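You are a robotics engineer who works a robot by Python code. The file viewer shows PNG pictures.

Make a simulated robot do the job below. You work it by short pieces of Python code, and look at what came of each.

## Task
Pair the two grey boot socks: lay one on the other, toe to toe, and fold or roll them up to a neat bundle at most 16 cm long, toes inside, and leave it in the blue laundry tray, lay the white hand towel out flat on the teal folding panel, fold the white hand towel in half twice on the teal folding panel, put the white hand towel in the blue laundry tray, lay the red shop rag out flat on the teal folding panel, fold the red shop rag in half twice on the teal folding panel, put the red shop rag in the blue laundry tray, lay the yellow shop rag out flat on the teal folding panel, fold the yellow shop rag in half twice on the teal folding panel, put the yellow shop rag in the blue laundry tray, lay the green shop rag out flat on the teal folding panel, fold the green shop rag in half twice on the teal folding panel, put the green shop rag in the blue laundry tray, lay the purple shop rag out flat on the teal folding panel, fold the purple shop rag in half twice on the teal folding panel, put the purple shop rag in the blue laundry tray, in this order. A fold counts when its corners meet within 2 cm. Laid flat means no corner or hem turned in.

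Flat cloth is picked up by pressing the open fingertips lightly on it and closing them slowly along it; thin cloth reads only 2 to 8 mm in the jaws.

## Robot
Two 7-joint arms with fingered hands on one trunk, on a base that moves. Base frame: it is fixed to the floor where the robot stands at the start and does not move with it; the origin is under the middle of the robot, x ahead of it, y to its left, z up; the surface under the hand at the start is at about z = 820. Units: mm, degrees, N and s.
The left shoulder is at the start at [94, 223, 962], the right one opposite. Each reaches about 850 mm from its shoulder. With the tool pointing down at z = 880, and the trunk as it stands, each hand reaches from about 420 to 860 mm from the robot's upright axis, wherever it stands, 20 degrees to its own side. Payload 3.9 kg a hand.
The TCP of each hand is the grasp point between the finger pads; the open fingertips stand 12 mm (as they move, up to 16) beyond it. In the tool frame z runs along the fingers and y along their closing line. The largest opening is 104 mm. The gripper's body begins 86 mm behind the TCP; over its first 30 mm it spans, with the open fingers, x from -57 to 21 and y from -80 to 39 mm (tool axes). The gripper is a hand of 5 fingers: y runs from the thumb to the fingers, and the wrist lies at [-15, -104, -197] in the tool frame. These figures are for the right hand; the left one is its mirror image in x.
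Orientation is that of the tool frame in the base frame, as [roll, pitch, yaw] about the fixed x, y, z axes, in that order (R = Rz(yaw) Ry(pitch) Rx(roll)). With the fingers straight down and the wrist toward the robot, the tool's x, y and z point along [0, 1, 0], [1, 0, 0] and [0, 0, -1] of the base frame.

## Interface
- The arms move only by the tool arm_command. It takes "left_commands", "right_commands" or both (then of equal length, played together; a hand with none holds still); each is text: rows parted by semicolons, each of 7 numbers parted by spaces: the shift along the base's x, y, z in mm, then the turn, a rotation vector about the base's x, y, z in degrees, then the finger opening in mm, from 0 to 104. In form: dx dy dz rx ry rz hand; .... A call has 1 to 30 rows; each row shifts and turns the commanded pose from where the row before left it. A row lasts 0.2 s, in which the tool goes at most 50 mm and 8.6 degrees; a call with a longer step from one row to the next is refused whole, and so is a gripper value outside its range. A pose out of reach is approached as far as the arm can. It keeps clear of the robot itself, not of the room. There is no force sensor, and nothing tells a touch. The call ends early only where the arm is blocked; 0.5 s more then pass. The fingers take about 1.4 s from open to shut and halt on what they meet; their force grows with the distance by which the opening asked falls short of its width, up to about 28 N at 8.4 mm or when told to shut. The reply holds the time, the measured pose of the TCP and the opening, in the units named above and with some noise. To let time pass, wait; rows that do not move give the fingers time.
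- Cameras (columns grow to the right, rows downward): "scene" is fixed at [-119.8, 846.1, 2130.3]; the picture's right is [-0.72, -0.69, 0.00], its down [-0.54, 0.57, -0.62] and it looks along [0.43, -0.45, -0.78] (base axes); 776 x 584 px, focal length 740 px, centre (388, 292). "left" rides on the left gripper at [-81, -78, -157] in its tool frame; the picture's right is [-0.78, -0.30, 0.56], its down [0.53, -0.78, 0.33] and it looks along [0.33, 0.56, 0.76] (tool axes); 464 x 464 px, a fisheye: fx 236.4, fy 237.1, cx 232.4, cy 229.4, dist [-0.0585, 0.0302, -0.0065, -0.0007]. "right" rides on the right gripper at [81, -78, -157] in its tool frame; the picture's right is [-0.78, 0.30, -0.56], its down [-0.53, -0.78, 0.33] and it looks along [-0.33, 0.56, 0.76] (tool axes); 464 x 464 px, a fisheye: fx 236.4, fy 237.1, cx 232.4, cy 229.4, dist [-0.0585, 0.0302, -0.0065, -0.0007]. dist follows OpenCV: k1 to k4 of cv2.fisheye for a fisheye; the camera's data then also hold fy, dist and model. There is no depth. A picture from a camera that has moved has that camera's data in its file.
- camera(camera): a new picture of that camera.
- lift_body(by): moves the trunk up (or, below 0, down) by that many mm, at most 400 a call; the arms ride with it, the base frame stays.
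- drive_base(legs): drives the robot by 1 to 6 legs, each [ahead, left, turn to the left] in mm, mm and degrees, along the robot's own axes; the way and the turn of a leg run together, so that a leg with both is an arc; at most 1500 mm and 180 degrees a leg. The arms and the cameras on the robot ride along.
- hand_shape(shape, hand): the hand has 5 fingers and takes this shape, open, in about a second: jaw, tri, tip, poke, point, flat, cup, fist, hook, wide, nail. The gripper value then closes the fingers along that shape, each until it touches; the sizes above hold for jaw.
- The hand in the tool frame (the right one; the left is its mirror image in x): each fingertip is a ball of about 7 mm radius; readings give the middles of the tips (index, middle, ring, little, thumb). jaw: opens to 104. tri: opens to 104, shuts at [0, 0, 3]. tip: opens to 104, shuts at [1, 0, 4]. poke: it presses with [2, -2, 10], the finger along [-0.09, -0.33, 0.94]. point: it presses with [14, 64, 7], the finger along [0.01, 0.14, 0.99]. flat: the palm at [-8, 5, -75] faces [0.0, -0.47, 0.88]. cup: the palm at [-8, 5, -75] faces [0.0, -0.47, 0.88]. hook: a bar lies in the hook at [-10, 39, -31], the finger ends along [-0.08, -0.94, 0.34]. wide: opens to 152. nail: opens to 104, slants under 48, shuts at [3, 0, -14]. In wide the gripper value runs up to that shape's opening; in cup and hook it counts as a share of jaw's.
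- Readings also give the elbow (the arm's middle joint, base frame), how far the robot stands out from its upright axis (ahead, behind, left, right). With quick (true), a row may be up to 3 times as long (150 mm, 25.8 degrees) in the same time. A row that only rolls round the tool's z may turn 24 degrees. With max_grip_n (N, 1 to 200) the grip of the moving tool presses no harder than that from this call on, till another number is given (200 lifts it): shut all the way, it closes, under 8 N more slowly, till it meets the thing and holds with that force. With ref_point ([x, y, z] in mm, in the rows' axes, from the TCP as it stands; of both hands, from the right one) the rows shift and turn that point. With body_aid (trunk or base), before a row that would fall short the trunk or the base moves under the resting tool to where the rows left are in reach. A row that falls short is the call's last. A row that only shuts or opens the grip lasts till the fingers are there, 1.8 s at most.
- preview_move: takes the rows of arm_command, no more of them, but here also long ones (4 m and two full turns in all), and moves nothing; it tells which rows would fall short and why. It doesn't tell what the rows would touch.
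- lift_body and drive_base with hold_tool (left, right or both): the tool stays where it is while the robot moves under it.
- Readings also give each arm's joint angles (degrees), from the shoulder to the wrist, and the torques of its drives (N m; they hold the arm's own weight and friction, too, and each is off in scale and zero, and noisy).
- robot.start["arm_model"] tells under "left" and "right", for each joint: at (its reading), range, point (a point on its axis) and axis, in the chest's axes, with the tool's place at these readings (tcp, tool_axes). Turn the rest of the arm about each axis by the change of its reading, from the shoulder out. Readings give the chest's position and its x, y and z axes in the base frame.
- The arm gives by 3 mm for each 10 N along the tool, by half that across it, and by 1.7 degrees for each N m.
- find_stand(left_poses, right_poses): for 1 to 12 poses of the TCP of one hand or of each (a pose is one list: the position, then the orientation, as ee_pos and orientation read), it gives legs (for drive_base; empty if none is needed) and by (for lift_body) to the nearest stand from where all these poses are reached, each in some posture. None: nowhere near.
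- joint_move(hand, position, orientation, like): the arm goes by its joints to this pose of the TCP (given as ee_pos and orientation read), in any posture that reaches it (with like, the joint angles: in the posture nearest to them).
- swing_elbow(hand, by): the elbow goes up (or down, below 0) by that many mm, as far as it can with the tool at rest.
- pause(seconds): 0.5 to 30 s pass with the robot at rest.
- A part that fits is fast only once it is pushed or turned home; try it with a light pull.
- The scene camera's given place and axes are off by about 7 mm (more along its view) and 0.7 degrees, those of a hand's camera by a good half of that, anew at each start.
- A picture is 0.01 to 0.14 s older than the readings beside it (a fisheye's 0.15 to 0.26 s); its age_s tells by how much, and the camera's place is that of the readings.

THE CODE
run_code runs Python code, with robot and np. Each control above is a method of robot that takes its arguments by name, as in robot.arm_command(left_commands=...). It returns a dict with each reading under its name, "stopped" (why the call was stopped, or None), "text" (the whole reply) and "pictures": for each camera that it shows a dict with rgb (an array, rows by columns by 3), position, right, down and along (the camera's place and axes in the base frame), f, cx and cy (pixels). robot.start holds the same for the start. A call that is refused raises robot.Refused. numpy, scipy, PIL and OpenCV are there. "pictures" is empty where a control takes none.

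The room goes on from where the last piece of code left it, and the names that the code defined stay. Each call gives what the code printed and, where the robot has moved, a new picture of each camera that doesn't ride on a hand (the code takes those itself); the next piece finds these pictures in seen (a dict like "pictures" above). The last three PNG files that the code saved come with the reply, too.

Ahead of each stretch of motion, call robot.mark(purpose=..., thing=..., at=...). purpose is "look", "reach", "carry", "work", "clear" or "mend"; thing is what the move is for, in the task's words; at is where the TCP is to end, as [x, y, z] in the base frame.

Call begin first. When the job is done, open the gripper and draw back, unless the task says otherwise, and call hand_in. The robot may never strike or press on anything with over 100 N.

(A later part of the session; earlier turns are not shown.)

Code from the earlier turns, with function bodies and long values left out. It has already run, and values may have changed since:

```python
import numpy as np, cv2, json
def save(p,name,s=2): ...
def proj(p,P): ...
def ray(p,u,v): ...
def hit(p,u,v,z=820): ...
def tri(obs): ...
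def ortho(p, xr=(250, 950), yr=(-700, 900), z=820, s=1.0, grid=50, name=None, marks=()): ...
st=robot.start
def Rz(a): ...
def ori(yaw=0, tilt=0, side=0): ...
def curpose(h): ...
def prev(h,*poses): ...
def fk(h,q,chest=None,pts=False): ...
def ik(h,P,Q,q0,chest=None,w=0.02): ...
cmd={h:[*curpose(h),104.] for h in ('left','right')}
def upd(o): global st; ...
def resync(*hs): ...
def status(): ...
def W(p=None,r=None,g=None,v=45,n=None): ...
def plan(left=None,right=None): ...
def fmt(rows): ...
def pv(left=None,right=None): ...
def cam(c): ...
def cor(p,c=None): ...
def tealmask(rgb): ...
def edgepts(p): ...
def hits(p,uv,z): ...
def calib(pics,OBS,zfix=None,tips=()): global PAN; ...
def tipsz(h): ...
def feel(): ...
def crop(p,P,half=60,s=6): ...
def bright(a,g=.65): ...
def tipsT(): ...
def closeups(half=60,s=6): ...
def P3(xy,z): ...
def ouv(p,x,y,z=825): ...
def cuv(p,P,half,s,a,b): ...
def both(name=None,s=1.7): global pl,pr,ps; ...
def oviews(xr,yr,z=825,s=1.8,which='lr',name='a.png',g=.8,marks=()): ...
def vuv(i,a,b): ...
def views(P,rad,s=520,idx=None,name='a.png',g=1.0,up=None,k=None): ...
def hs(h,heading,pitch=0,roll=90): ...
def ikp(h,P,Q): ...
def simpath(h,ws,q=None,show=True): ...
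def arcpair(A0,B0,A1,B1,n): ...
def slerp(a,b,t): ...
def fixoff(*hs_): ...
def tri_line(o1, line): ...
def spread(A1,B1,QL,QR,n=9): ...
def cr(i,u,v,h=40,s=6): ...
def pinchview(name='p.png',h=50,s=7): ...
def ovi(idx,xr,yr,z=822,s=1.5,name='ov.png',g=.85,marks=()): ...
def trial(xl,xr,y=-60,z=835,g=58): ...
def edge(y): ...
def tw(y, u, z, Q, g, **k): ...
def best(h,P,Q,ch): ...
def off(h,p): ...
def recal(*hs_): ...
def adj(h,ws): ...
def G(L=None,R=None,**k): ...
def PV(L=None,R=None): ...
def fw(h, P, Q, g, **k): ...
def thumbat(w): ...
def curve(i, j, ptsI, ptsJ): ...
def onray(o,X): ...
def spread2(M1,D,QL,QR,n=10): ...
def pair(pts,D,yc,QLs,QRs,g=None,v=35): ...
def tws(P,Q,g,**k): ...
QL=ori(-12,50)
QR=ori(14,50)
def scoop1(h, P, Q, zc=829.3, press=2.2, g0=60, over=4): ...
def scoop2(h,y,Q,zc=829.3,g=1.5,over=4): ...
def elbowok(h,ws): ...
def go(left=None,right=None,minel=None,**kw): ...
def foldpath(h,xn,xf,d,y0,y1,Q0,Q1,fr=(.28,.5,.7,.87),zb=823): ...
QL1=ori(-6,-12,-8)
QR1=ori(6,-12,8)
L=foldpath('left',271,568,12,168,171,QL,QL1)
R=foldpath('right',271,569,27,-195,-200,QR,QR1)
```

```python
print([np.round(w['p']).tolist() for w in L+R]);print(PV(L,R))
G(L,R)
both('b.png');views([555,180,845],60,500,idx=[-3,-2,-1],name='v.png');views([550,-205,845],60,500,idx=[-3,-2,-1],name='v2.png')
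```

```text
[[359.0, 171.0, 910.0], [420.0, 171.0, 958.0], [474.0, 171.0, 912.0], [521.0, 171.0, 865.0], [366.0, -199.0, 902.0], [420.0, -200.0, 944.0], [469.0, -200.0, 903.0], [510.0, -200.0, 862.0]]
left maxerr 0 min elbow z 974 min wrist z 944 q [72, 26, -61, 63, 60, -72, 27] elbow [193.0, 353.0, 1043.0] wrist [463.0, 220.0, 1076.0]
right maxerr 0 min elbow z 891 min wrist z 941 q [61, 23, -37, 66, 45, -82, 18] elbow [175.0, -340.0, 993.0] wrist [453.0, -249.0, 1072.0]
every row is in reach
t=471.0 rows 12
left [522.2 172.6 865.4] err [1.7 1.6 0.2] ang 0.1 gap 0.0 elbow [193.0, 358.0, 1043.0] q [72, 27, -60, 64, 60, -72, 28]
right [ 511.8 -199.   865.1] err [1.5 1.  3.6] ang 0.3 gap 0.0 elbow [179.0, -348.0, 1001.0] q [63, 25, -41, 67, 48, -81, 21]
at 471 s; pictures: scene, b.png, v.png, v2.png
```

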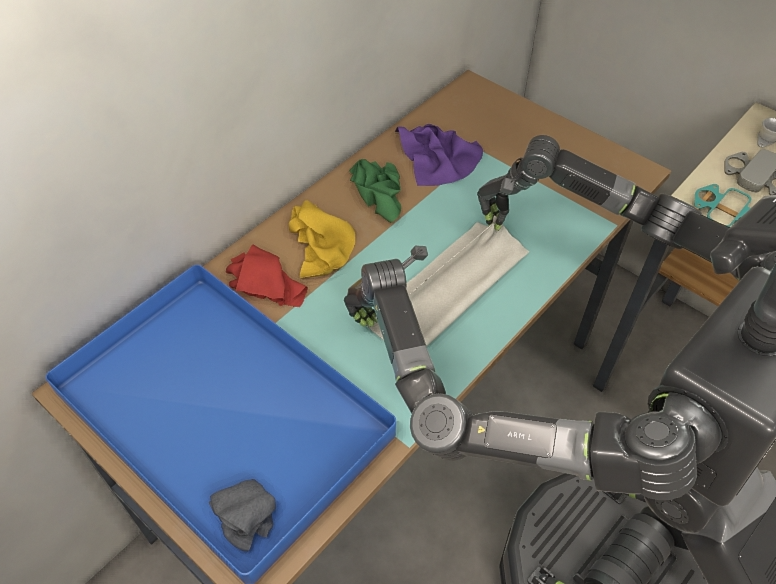

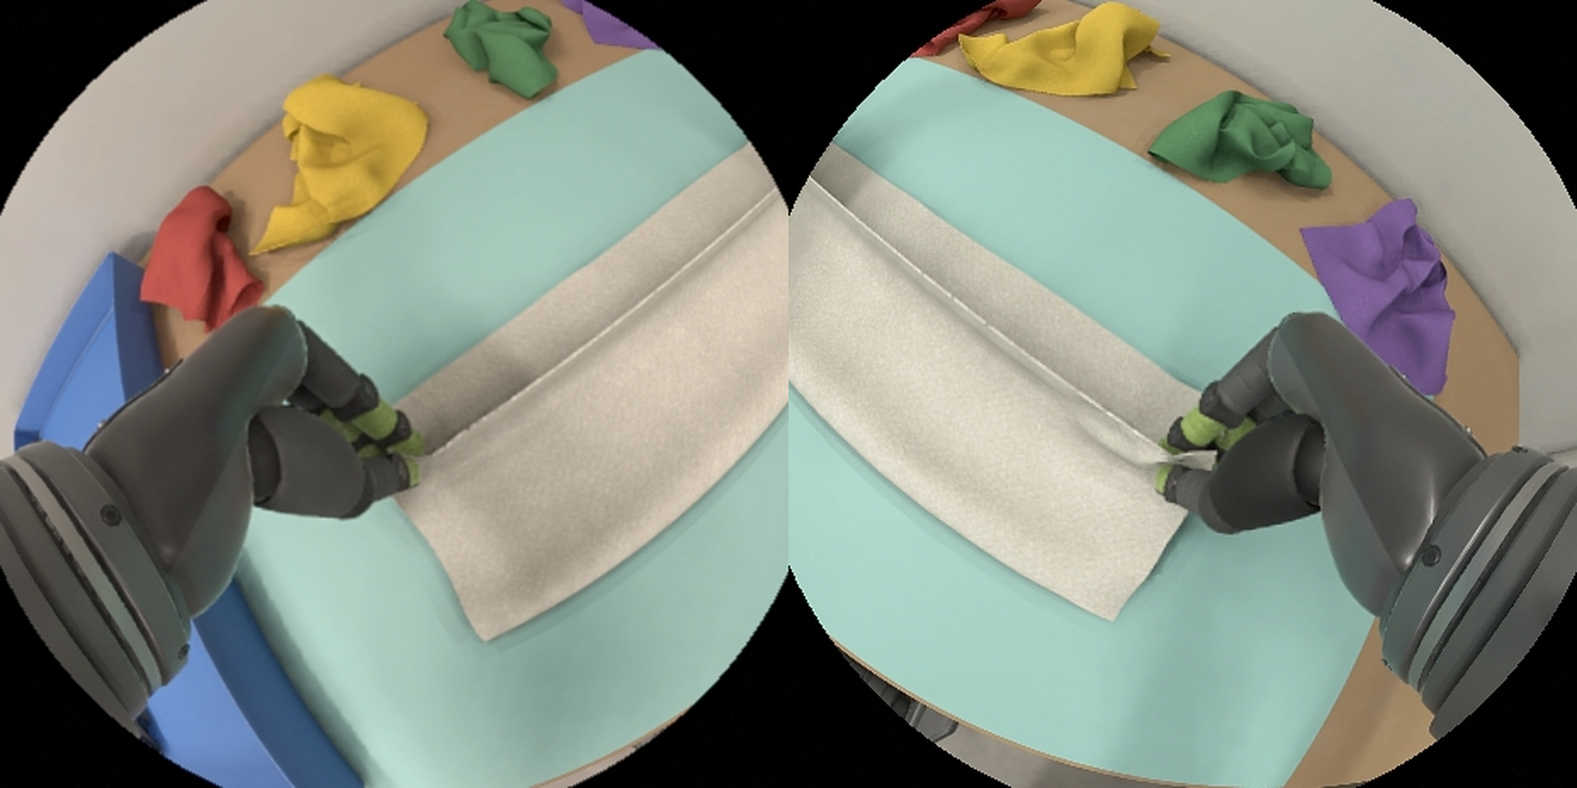

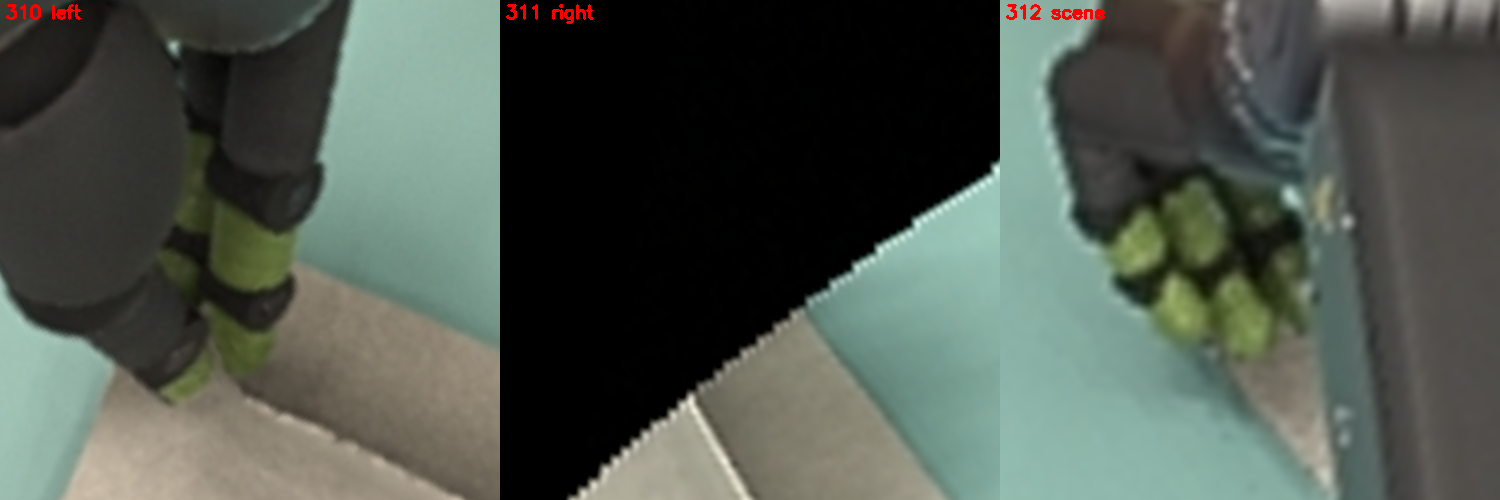

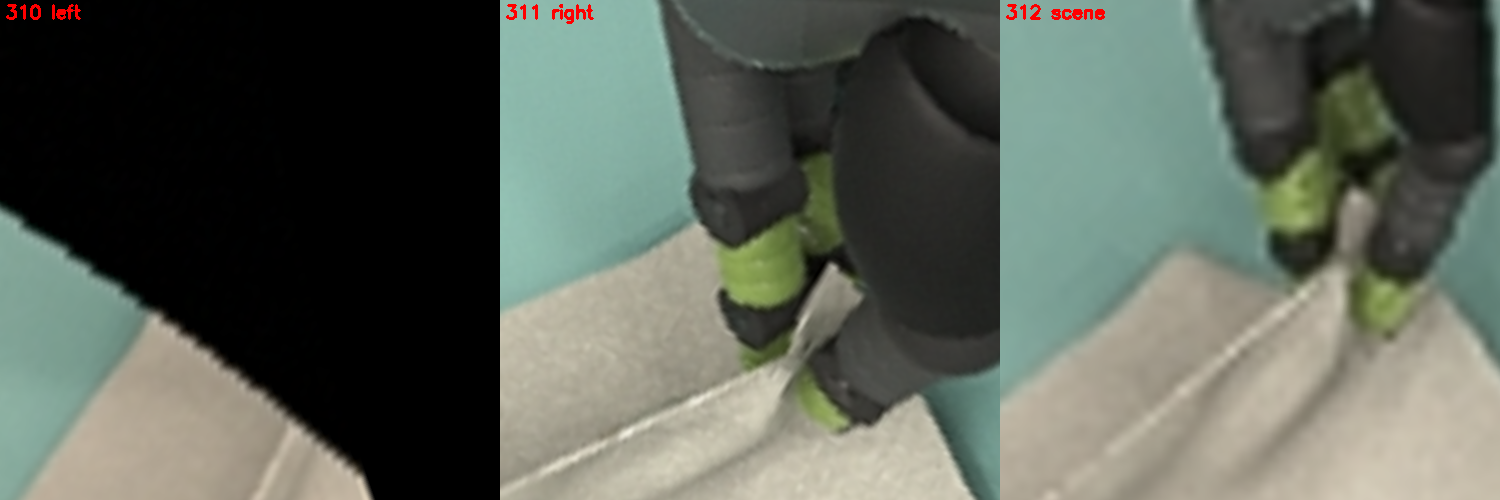

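```python
oviews((380,620),(-260,240),z=823,s=1.9,which='lr',name='ov.png')
oviews((380,620),(-260,240),z=823,s=2.6,which='s',name='ov2.png')
def hemtri(pa,pb,pts_a,pts_b):
    PJ=np.array(pts_b,float);T=np.concatenate([np.linspace(PJ[k],PJ[k+1],30) for k in range(len(PJ)-1)])
    for a in pts_a:
        r=[tri([(cor(pa),*a),(cor(pb),*b)]) for b in T];k=int(np.argmin([x[1][0] for x in r]));print(a,T[k].round(),r[k])
print('right tip',tri([vuv(311,833,262),vuv(312,1352,188)]))
```

```text
right tip (array([ 525.5, -207.4,  882.7]), [0.4, 0.4])
at 471 s; pictures: ov.png, ov2.png
```

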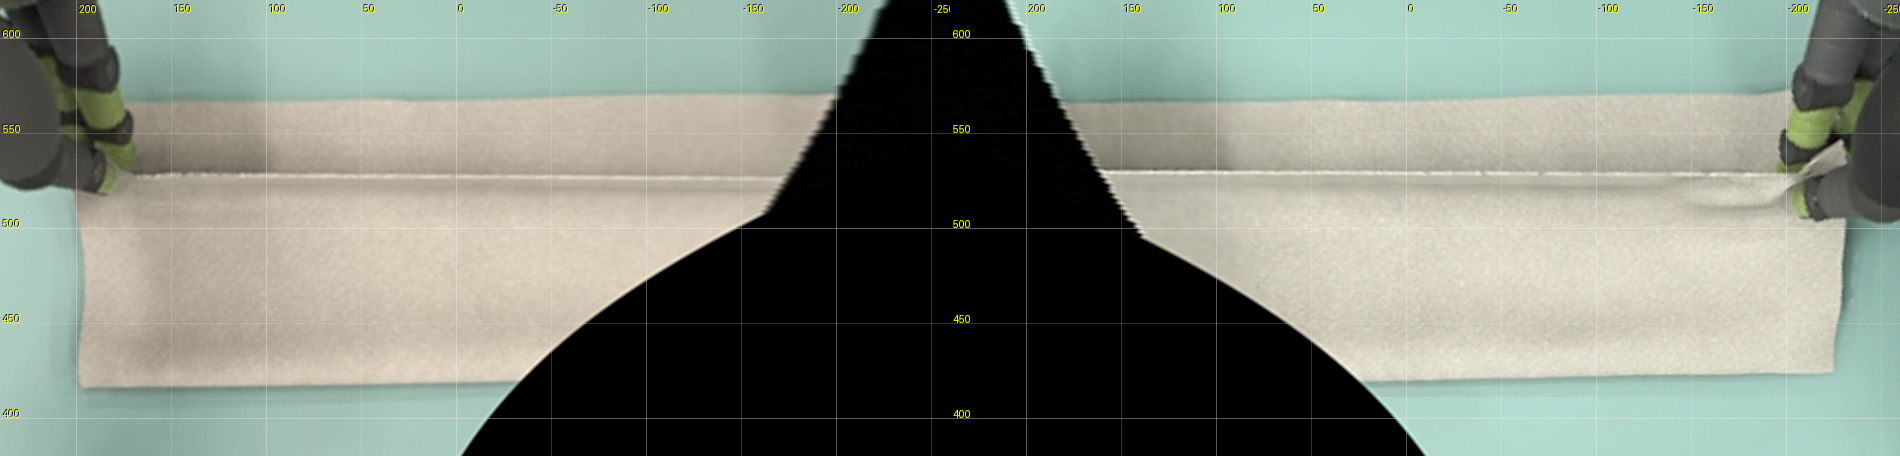

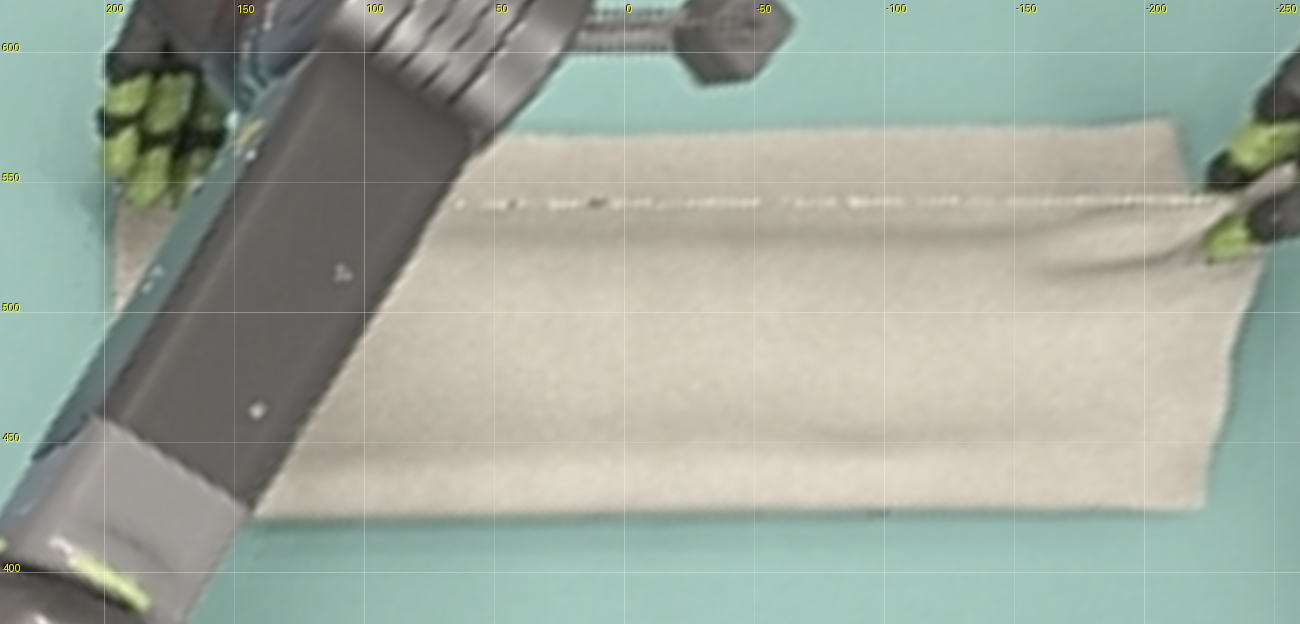

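```python
recal()
def lowtip(h,Q): return min((Q.apply(np.array(st[h+'_fingertips']))[:,2]-7))
zl=825.5-lowtip('left',QL1);zr=825.5-lowtip('right',QR1);print(zl,zr)
L=[W([542,171,850],v=20),W([554,171,zl],v=12),W(n=1)];R=[W([536,-199,850],v=20),W([552,-199,zr],v=12),W(n=1)]
G(L,R,quiet=True)
TL_=thumbat(dict(L[1],r=QL1,g=1));TR_=thumbat(dict(R[1],r=QR1,g=1));print(TL_,TR_)
QL2=ori(-6,6,-4);QR2=ori(6,6,4)
L=[tws(TL_+[0,0,-.5],slerp(QL1,QL2,.5),14,n=2),tws(TL_+[0,0,-1],QL2,44,n=3),W(n=1)]
R=[tws(TR_+[0,0,-.5],slerp(QR1,QR2,.5),14,n=2),tws(TR_+[0,0,-1],QR2,44,n=3),W(n=1)]
G(L,R);feel()
both('b.png');views([555,180,830],60,500,idx=[-3,-2,-1],name='v.png');views([555,-205,830],60,500,idx=[-3,-2,-1],name='v2.png')
```

```text
838.0292894214044 837.8074466281117
[546.  171.4 836.4] [ 544.  -199.4  836.2]
t=474.8 rows 6
left [571.4 166.6 843.6] err [-3.  -2.1  1.6] ang 0.2 gap 43.7 elbow [183.0, 356.0, 1020.0] q [68, 27, -63, 66, 45, -54, 34]
right [ 571.8 -198.3  841.4] err [-0.6 -1.6  2.9] ang 0.3 gap 43.2 elbow [165.0, -343.0, 980.0] q [58, 24, -42, 66, 37, -59, 20]
left cmdz 842.0 z 843.6 tips [836.6 835.5 837.4 848.  830.4] gap 43.7 tq [18.21, 1.99, 6.1, 3.52, -0.42, 0.82, 0.0]
right cmdz 838.5 z 841.4 tips [834.  833.4 834.6 846.5 828.1] gap 43.2 tq [15.63, 3.09, 5.61, 5.06, -0.22, 0.71, -0.02]
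at 475 s; pictures: scene, b.png, v.png, v2.png
```

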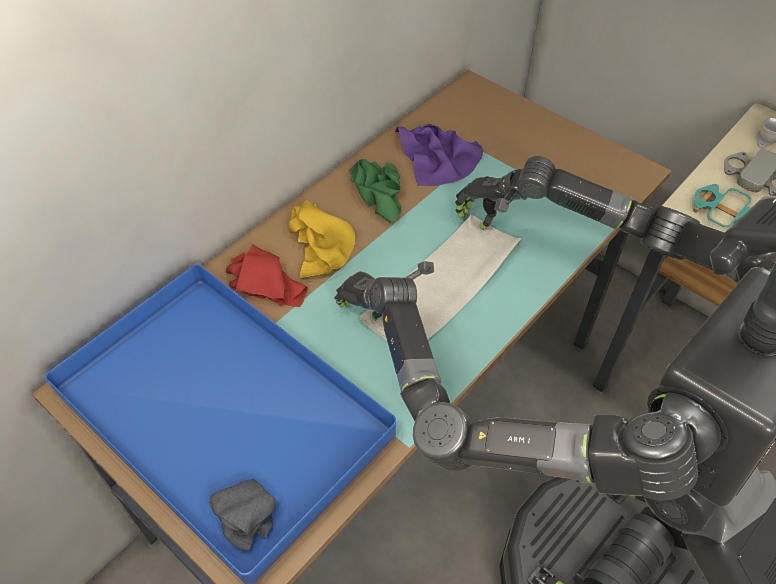

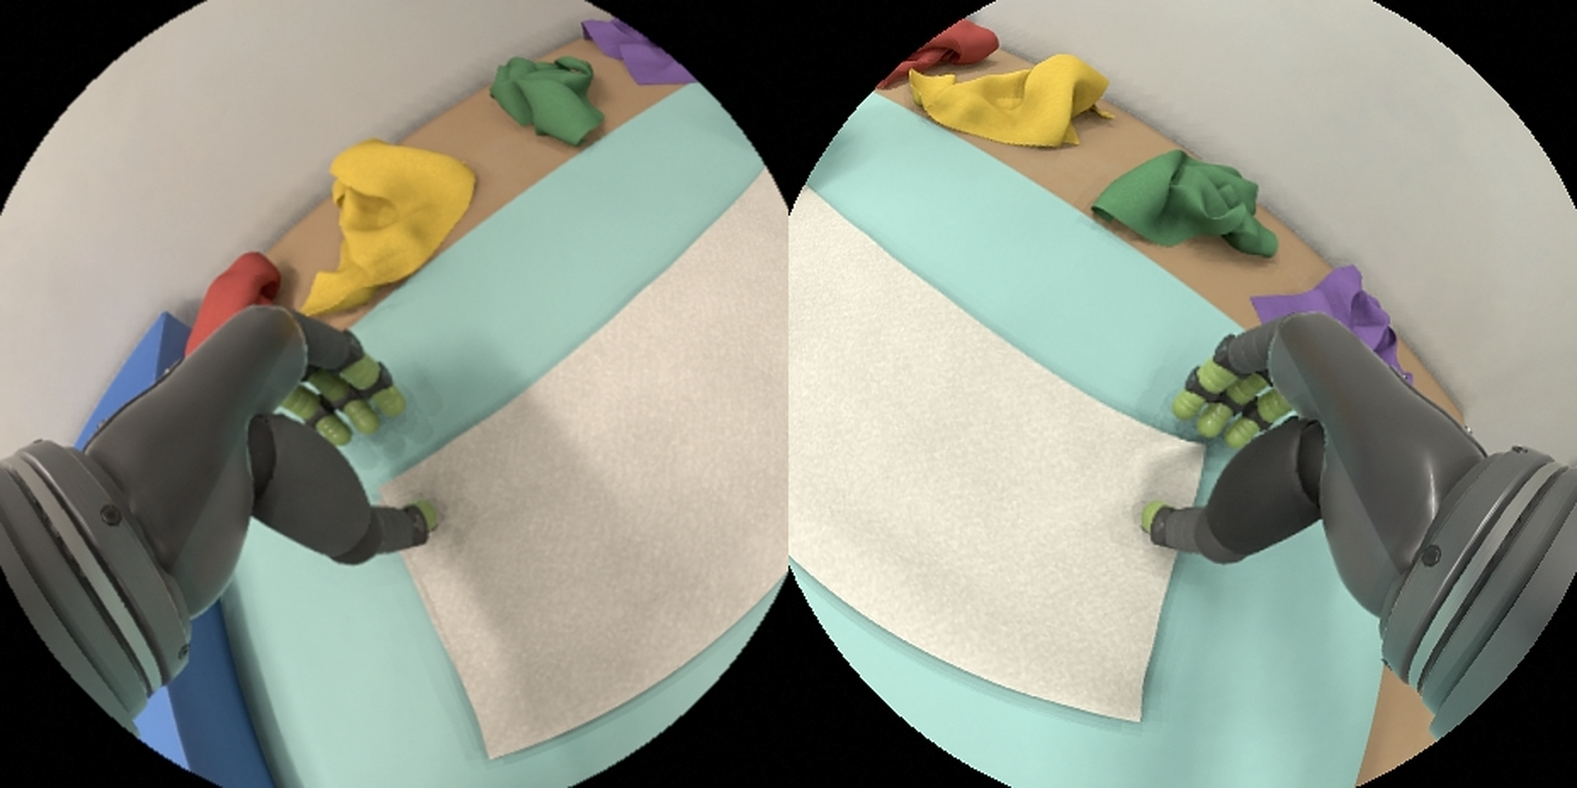

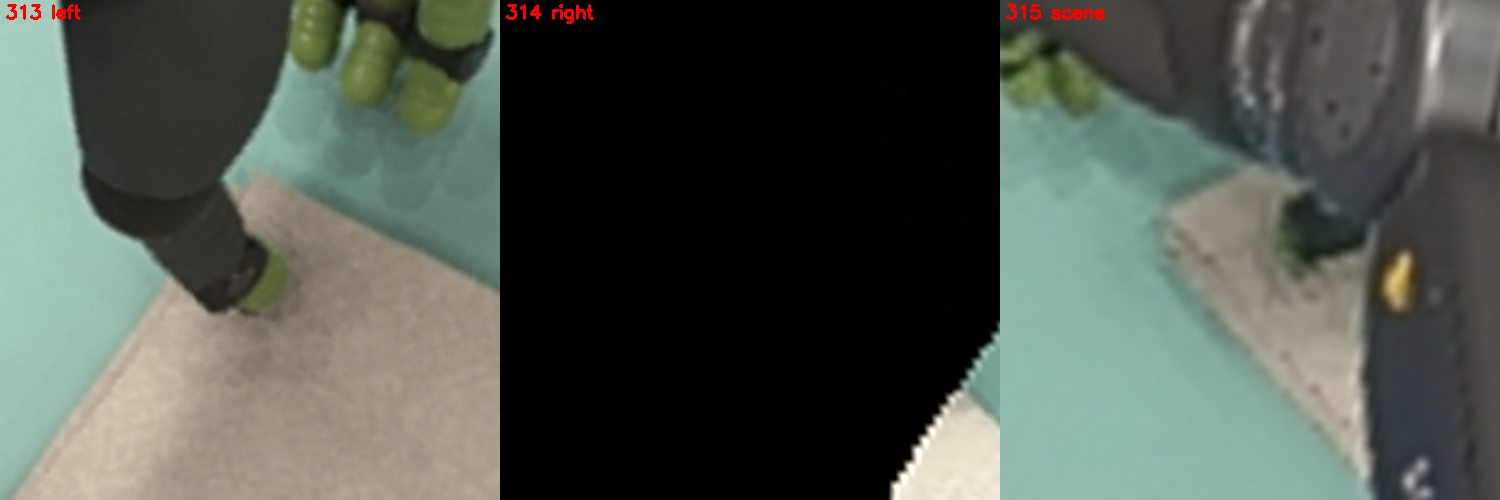

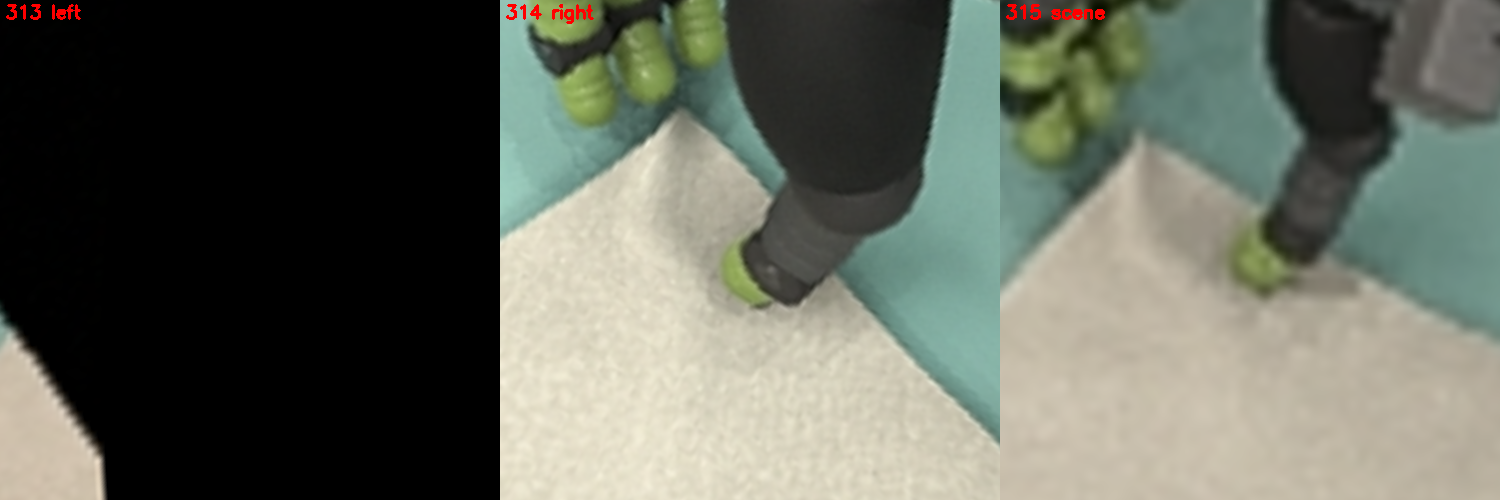

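```python
oviews((380,630),(-260,240),z=826,s=1.9,which='lr',name='ov.png')
oviews((380,630),(-260,240),z=826,s=2.6,which='s',name='ov2.png')
print('right tip',tri([vuv(314,682,110),vuv(315,1141,132)]))
```

```text
right tip (array([ 593. , -207.5,  840.3]), [0.1, 0.1])
at 475 s; pictures: ov.png, ov2.png
```

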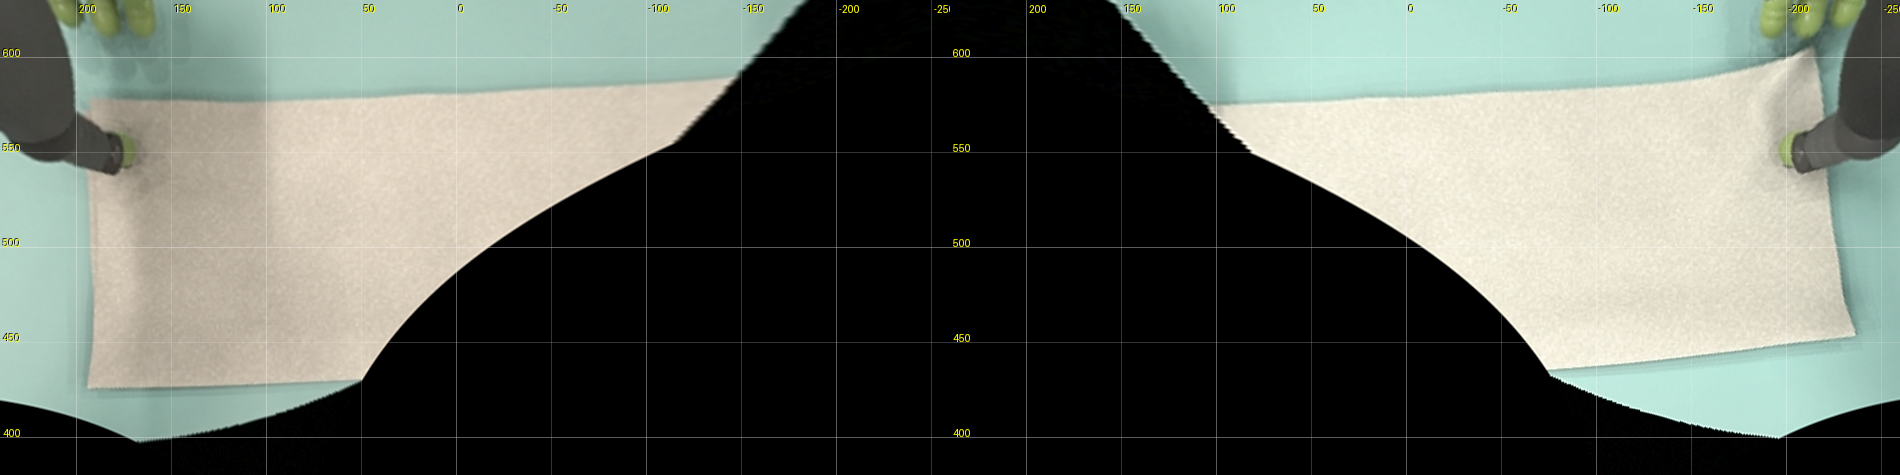

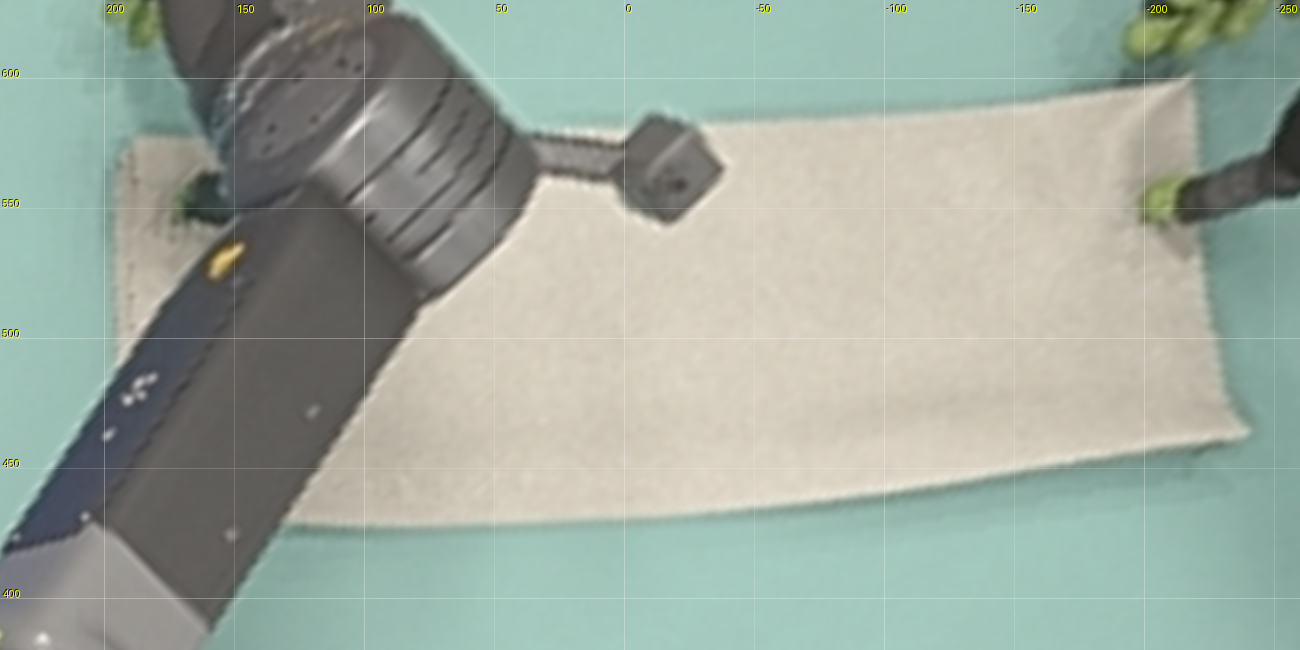

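```python
recal()
def turnpath(A0,B0,yawA,yawB,ang,mid1,n=11,zc=835,press=2.2,yscale=(1,1),early=.75):
    A0=np.array(A0,float);B0=np.array(B0,float);m0=(A0+B0)/2;L=[];R=[]
    for t in np.arange(1,n+1)/n:
        u=min(1,t/early);m=m0+(np.array(mid1)-m0)*[u,t];Rm=Rz(ang*t)
        a=Rm.apply(np.r_[A0-m0,0])[:2]+m;b=Rm.apply(np.r_[B0-m0,0])[:2]+m
        L.append(W([a[0],a[1],zc-press],ori(yawA+ang*t*yscale[0],0.3)));R.append(W([b[0],b[1],zc-press],ori(yawB+ang*t*yscale[1],0.3)))
    return L,R
A0=(505,50);B0=(519,-158)
for ya in (35,45):
    L0=[W(cmd['left'][0]+[0,0,24],v=24),W([*A0,866],ori(ya,.3),70),W([*A0,832.8],v=14),W(n=1)]
    R0=[W(cmd['right'][0]+[0,0,26],v=26),W([*B0,866],ori(75,.3),60),W([*B0,832.8],v=14),W(n=1)]
    L1,R1=turnpath(A0,B0,ya,75,-90,(456,-25))
    print(L1[-1]['p'],R1[-1]['p']);simpath('left',L0);print(PV(L0+L1,R0+R1))
```

```text
[np.float64(560.0), np.float64(-17.99999999999998), 832.8] [np.float64(352.0), np.float64(-32.00000000000002), 832.8]
left maxerr 0 min elbow z 1011 min wrist z 1029 q [69, 4, -67, 63, 21, -93, 85] elbow [212.0, 230.0, 1011.0] wrist [410.0, 2.0, 1029.0]
left maxerr 0 min elbow z 1009 min wrist z 1027 q [78, -7, -54, 18, 74, -56, -43] elbow [225.0, 169.0, 1065.0] wrist [512.0, 77.0, 1028.0]
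right maxerr 0 min elbow z 877 min wrist z 1025 q [37, 6, -47, 107, -4, -107, 58] elbow [104.0, -242.0, 877.0] wrist [246.0, -19.0, 1025.0]
every row is in reach
[np.float64(560.0), np.float64(-17.99999999999998), 832.8] [np.float64(352.0), np.float64(-32.00000000000002), 832.8]
left maxerr 0 min elbow z 1016 min wrist z 1029 q [70, 0, -67, 57, 20, -97, 91] elbow [214.0, 208.0, 1016.0] wrist [420.0, -14.0, 1029.0]
left maxerr 0 min elbow z 1015 min wrist z 1027 q [75, -1, -60, 32, 66, -53, -20] elbow [223.0, 199.0, 1045.0] wrist [496.0, 67.0, 1028.0]
right maxerr 0 min elbow z 877 min wrist z 1025 q [37, 6, -47, 107, -4, -107, 58] elbow [104.0, -242.0, 877.0] wrist [246.0, -19.0, 1025.0]
every row is in reach
at 475 s; pictures: scene
```

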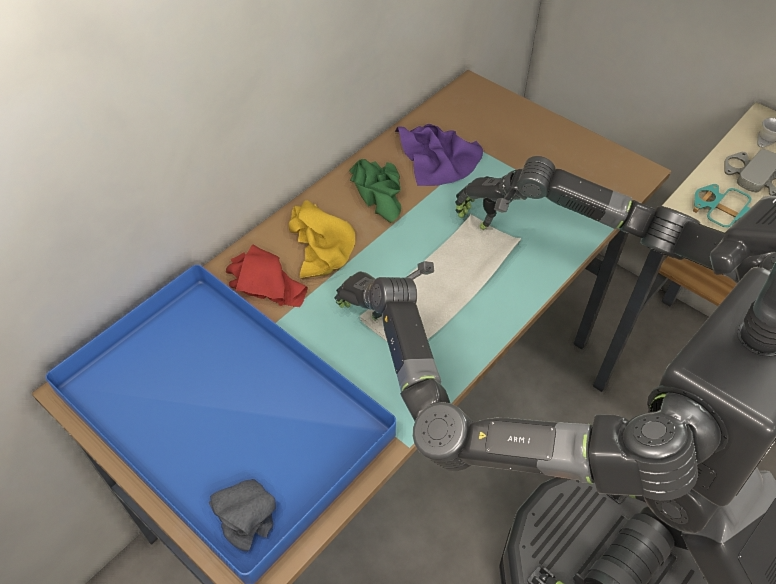

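```python
robot.mark(purpose='work',thing='white hand towel',at=[519,-158,833])
L0=[W(cmd['left'][0]+[0,0,22],v=24),W([*A0,862],ori(42,.3),70)]
R0=[W(cmd['right'][0]+[0,0,26],v=26),W([*B0,862],ori(86,.3),60)]
G(L0,R0);recal()
both('b.png');oviews((380,630),(-260,240),z=826,s=1.9,which='lr',name='ov.png')
G([W([*A0,832],v=15),W(n=1)],[W([*B0,832],v=15),W(n=1)],quiet=True);feel()
```

```text
t=478.1 rows 11
left [507.1  51.8 860. ] err [2.1 1.8 0.2] ang 0.2 gap 69.0 elbow [220.0, 222.0, 1027.0] q [71, 3, -66, 62, 22, -99, 88]
right [ 518.6 -158.1  861.9] err [-0.4 -0.1  3.3] ang 0.3 gap 60.4 elbow [220.0, -287.0, 1055.0] q [75, 14, -42, 30, 81, -86, -79]
left cmdz 831.7 z 833.3 tips [823.5 822.5 826.5 838.3 822.7] gap 69.0 tq [17.09, -1.71, 3.66, 3.14, -0.52, -0.1, -0.02]
right cmdz 828.7 z 832.6 tips [822.3 821.9 825.9 837.9 821.9] gap 60.7 tq [16.08, 0.96, 2.89, 3.47, 0.53, 0.03, -0.14]
at 479 s; pictures: scene, b.png, ov.png
```

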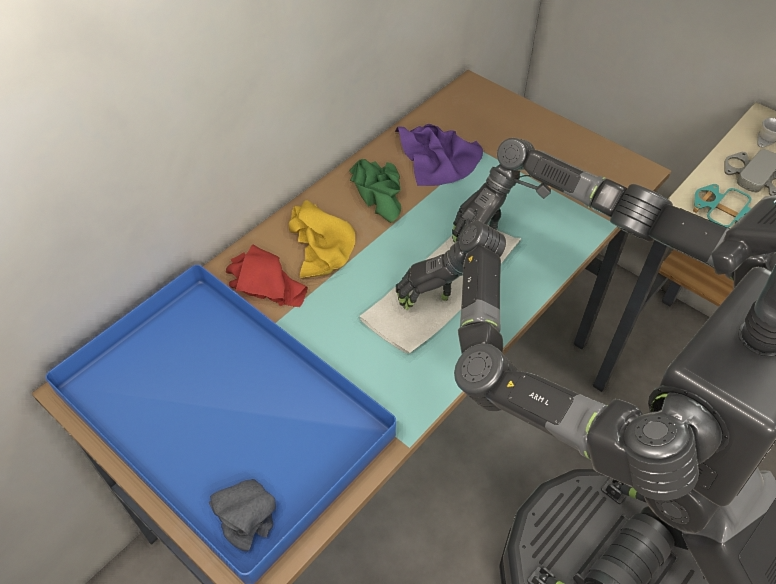

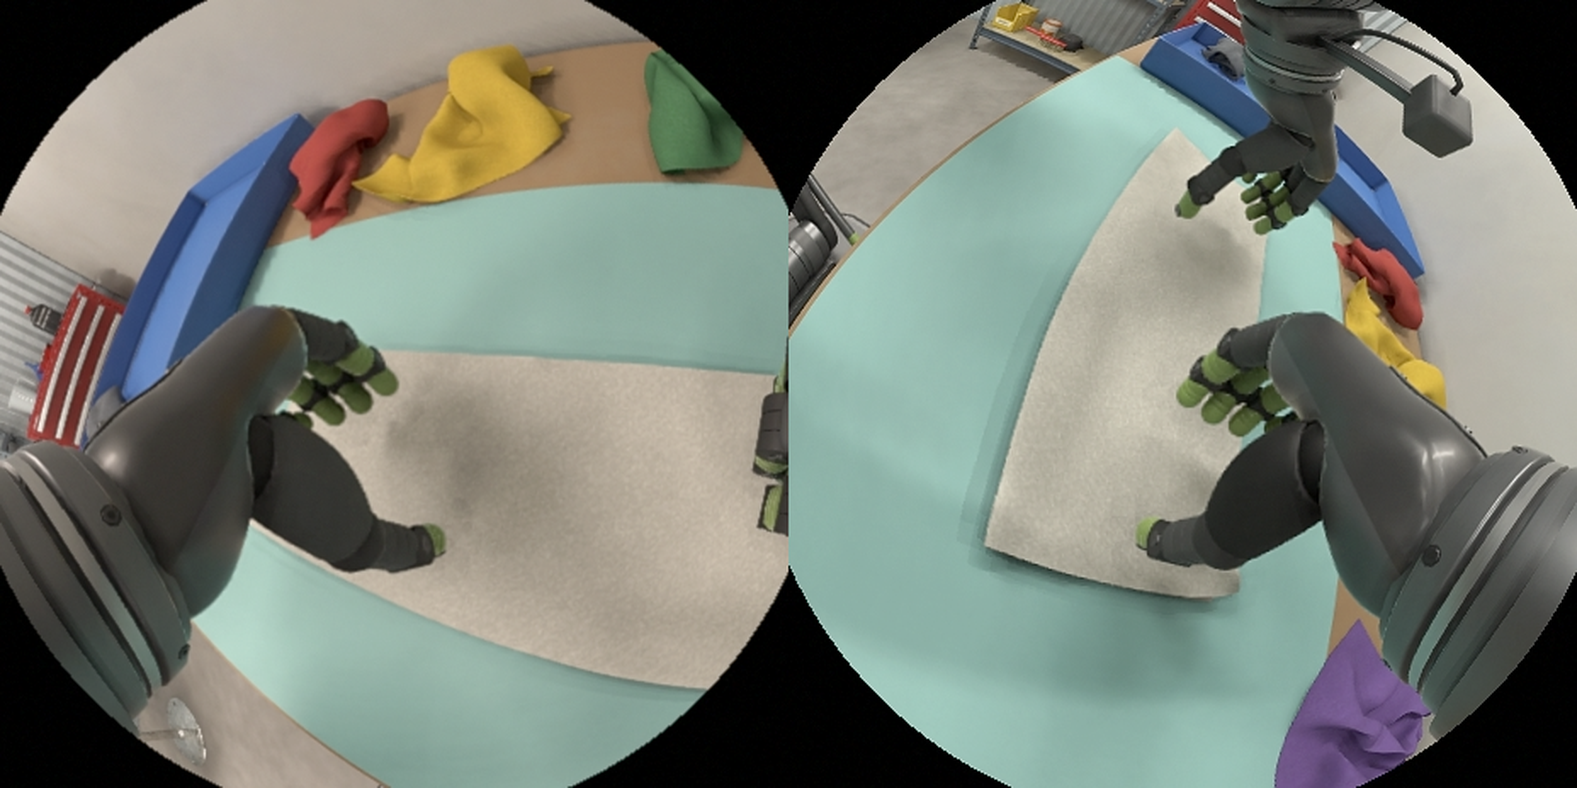

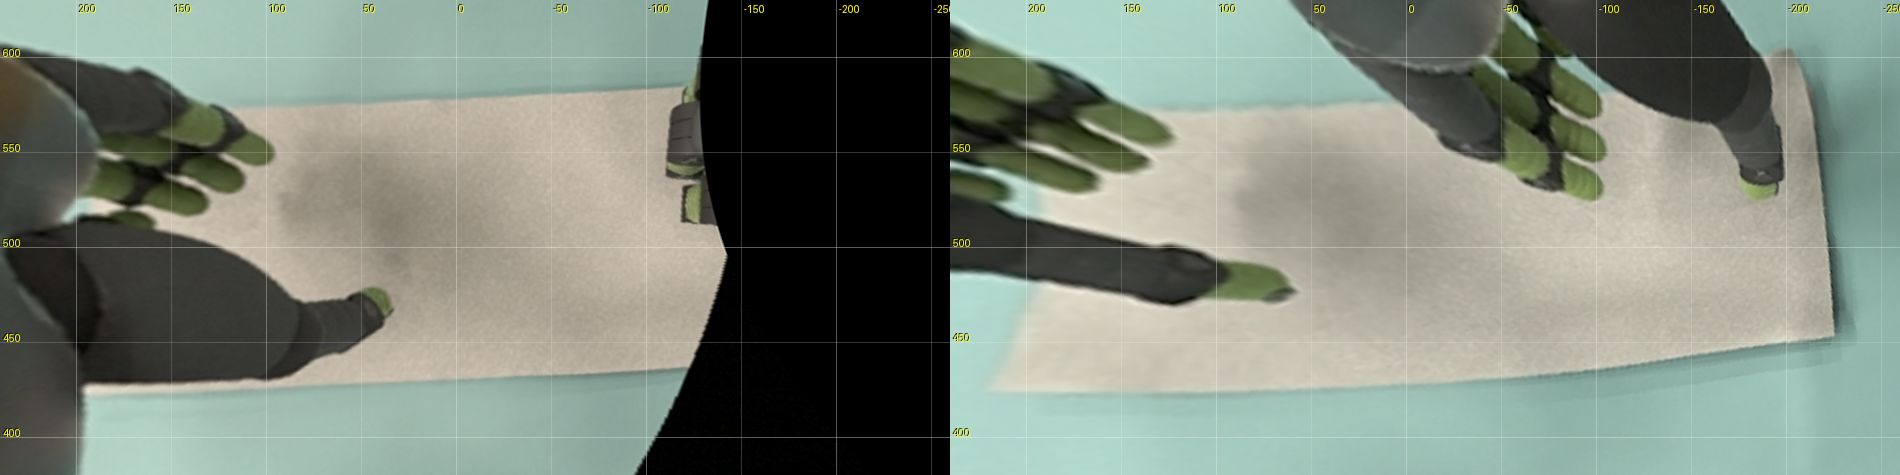

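```python
robot.mark(purpose='work',thing='white hand towel',at=[352,-32,830])
L1,R1=turnpath(A0,B0,42,86,-91,(456,-25),n=14,zc=833,press=3.2,yscale=(1,1.05))
L1=[W([*A0,829.8])]+L1;R1=[W([*B0,829.8])]+R1
G(L1[:8],R1[:8],quiet=True);feel()
G(L1[8:],R1[8:]);feel()
both('b.png');oviews((250,760),(-220,180),z=824,s=1.5,which='lrs',name='ov.png')
```

```text
left cmdz 829.9 z 834.1 tips [823.4 823.7 827.8 839.8 824. ] gap 58.0 tq [15.93, -0.37, 4.02, 2.72, -0.27, 0.53, -0.07]
right cmdz 825.4 z 833.4 tips [823.1 822.8 826.6 838.5 822.6] gap 60.1 tq [7.28, 2.69, 3.55, 2.94, 0.36, -0.22, 0.1]
t=483.6 rows 7
left [560.7 -19.6 834.1] err [0.6 0.2 4. ] ang 0.4 gap 51.1 elbow [227.0, 194.0, 1056.0] q [77, -2, -63, 28, 74, -53, -27]
right [350.8 -30.3 833.5] err [-1.1 -0.1  8.6] ang 0.4 gap 50.3 elbow [123.0, -269.0, 892.0] q [42, 11, -52, 109, 4, -105, 61]
left cmdz 830.1 z 834.1 tips [823.4 822.9 826.5 839.  823.8] gap 51.1 tq [16.4, -1.26, 2.58, 3.1, 0.06, 0.65, 0.02]
right cmdz 824.9 z 833.5 tips [821.7 822.7 826.8 837.9 823.9] gap 50.3 tq [7.89, -0.41, 3.12, 2.66, -0.23, 0.16, 0.04]
at 484 s; pictures: scene, b.png, ov.png
```

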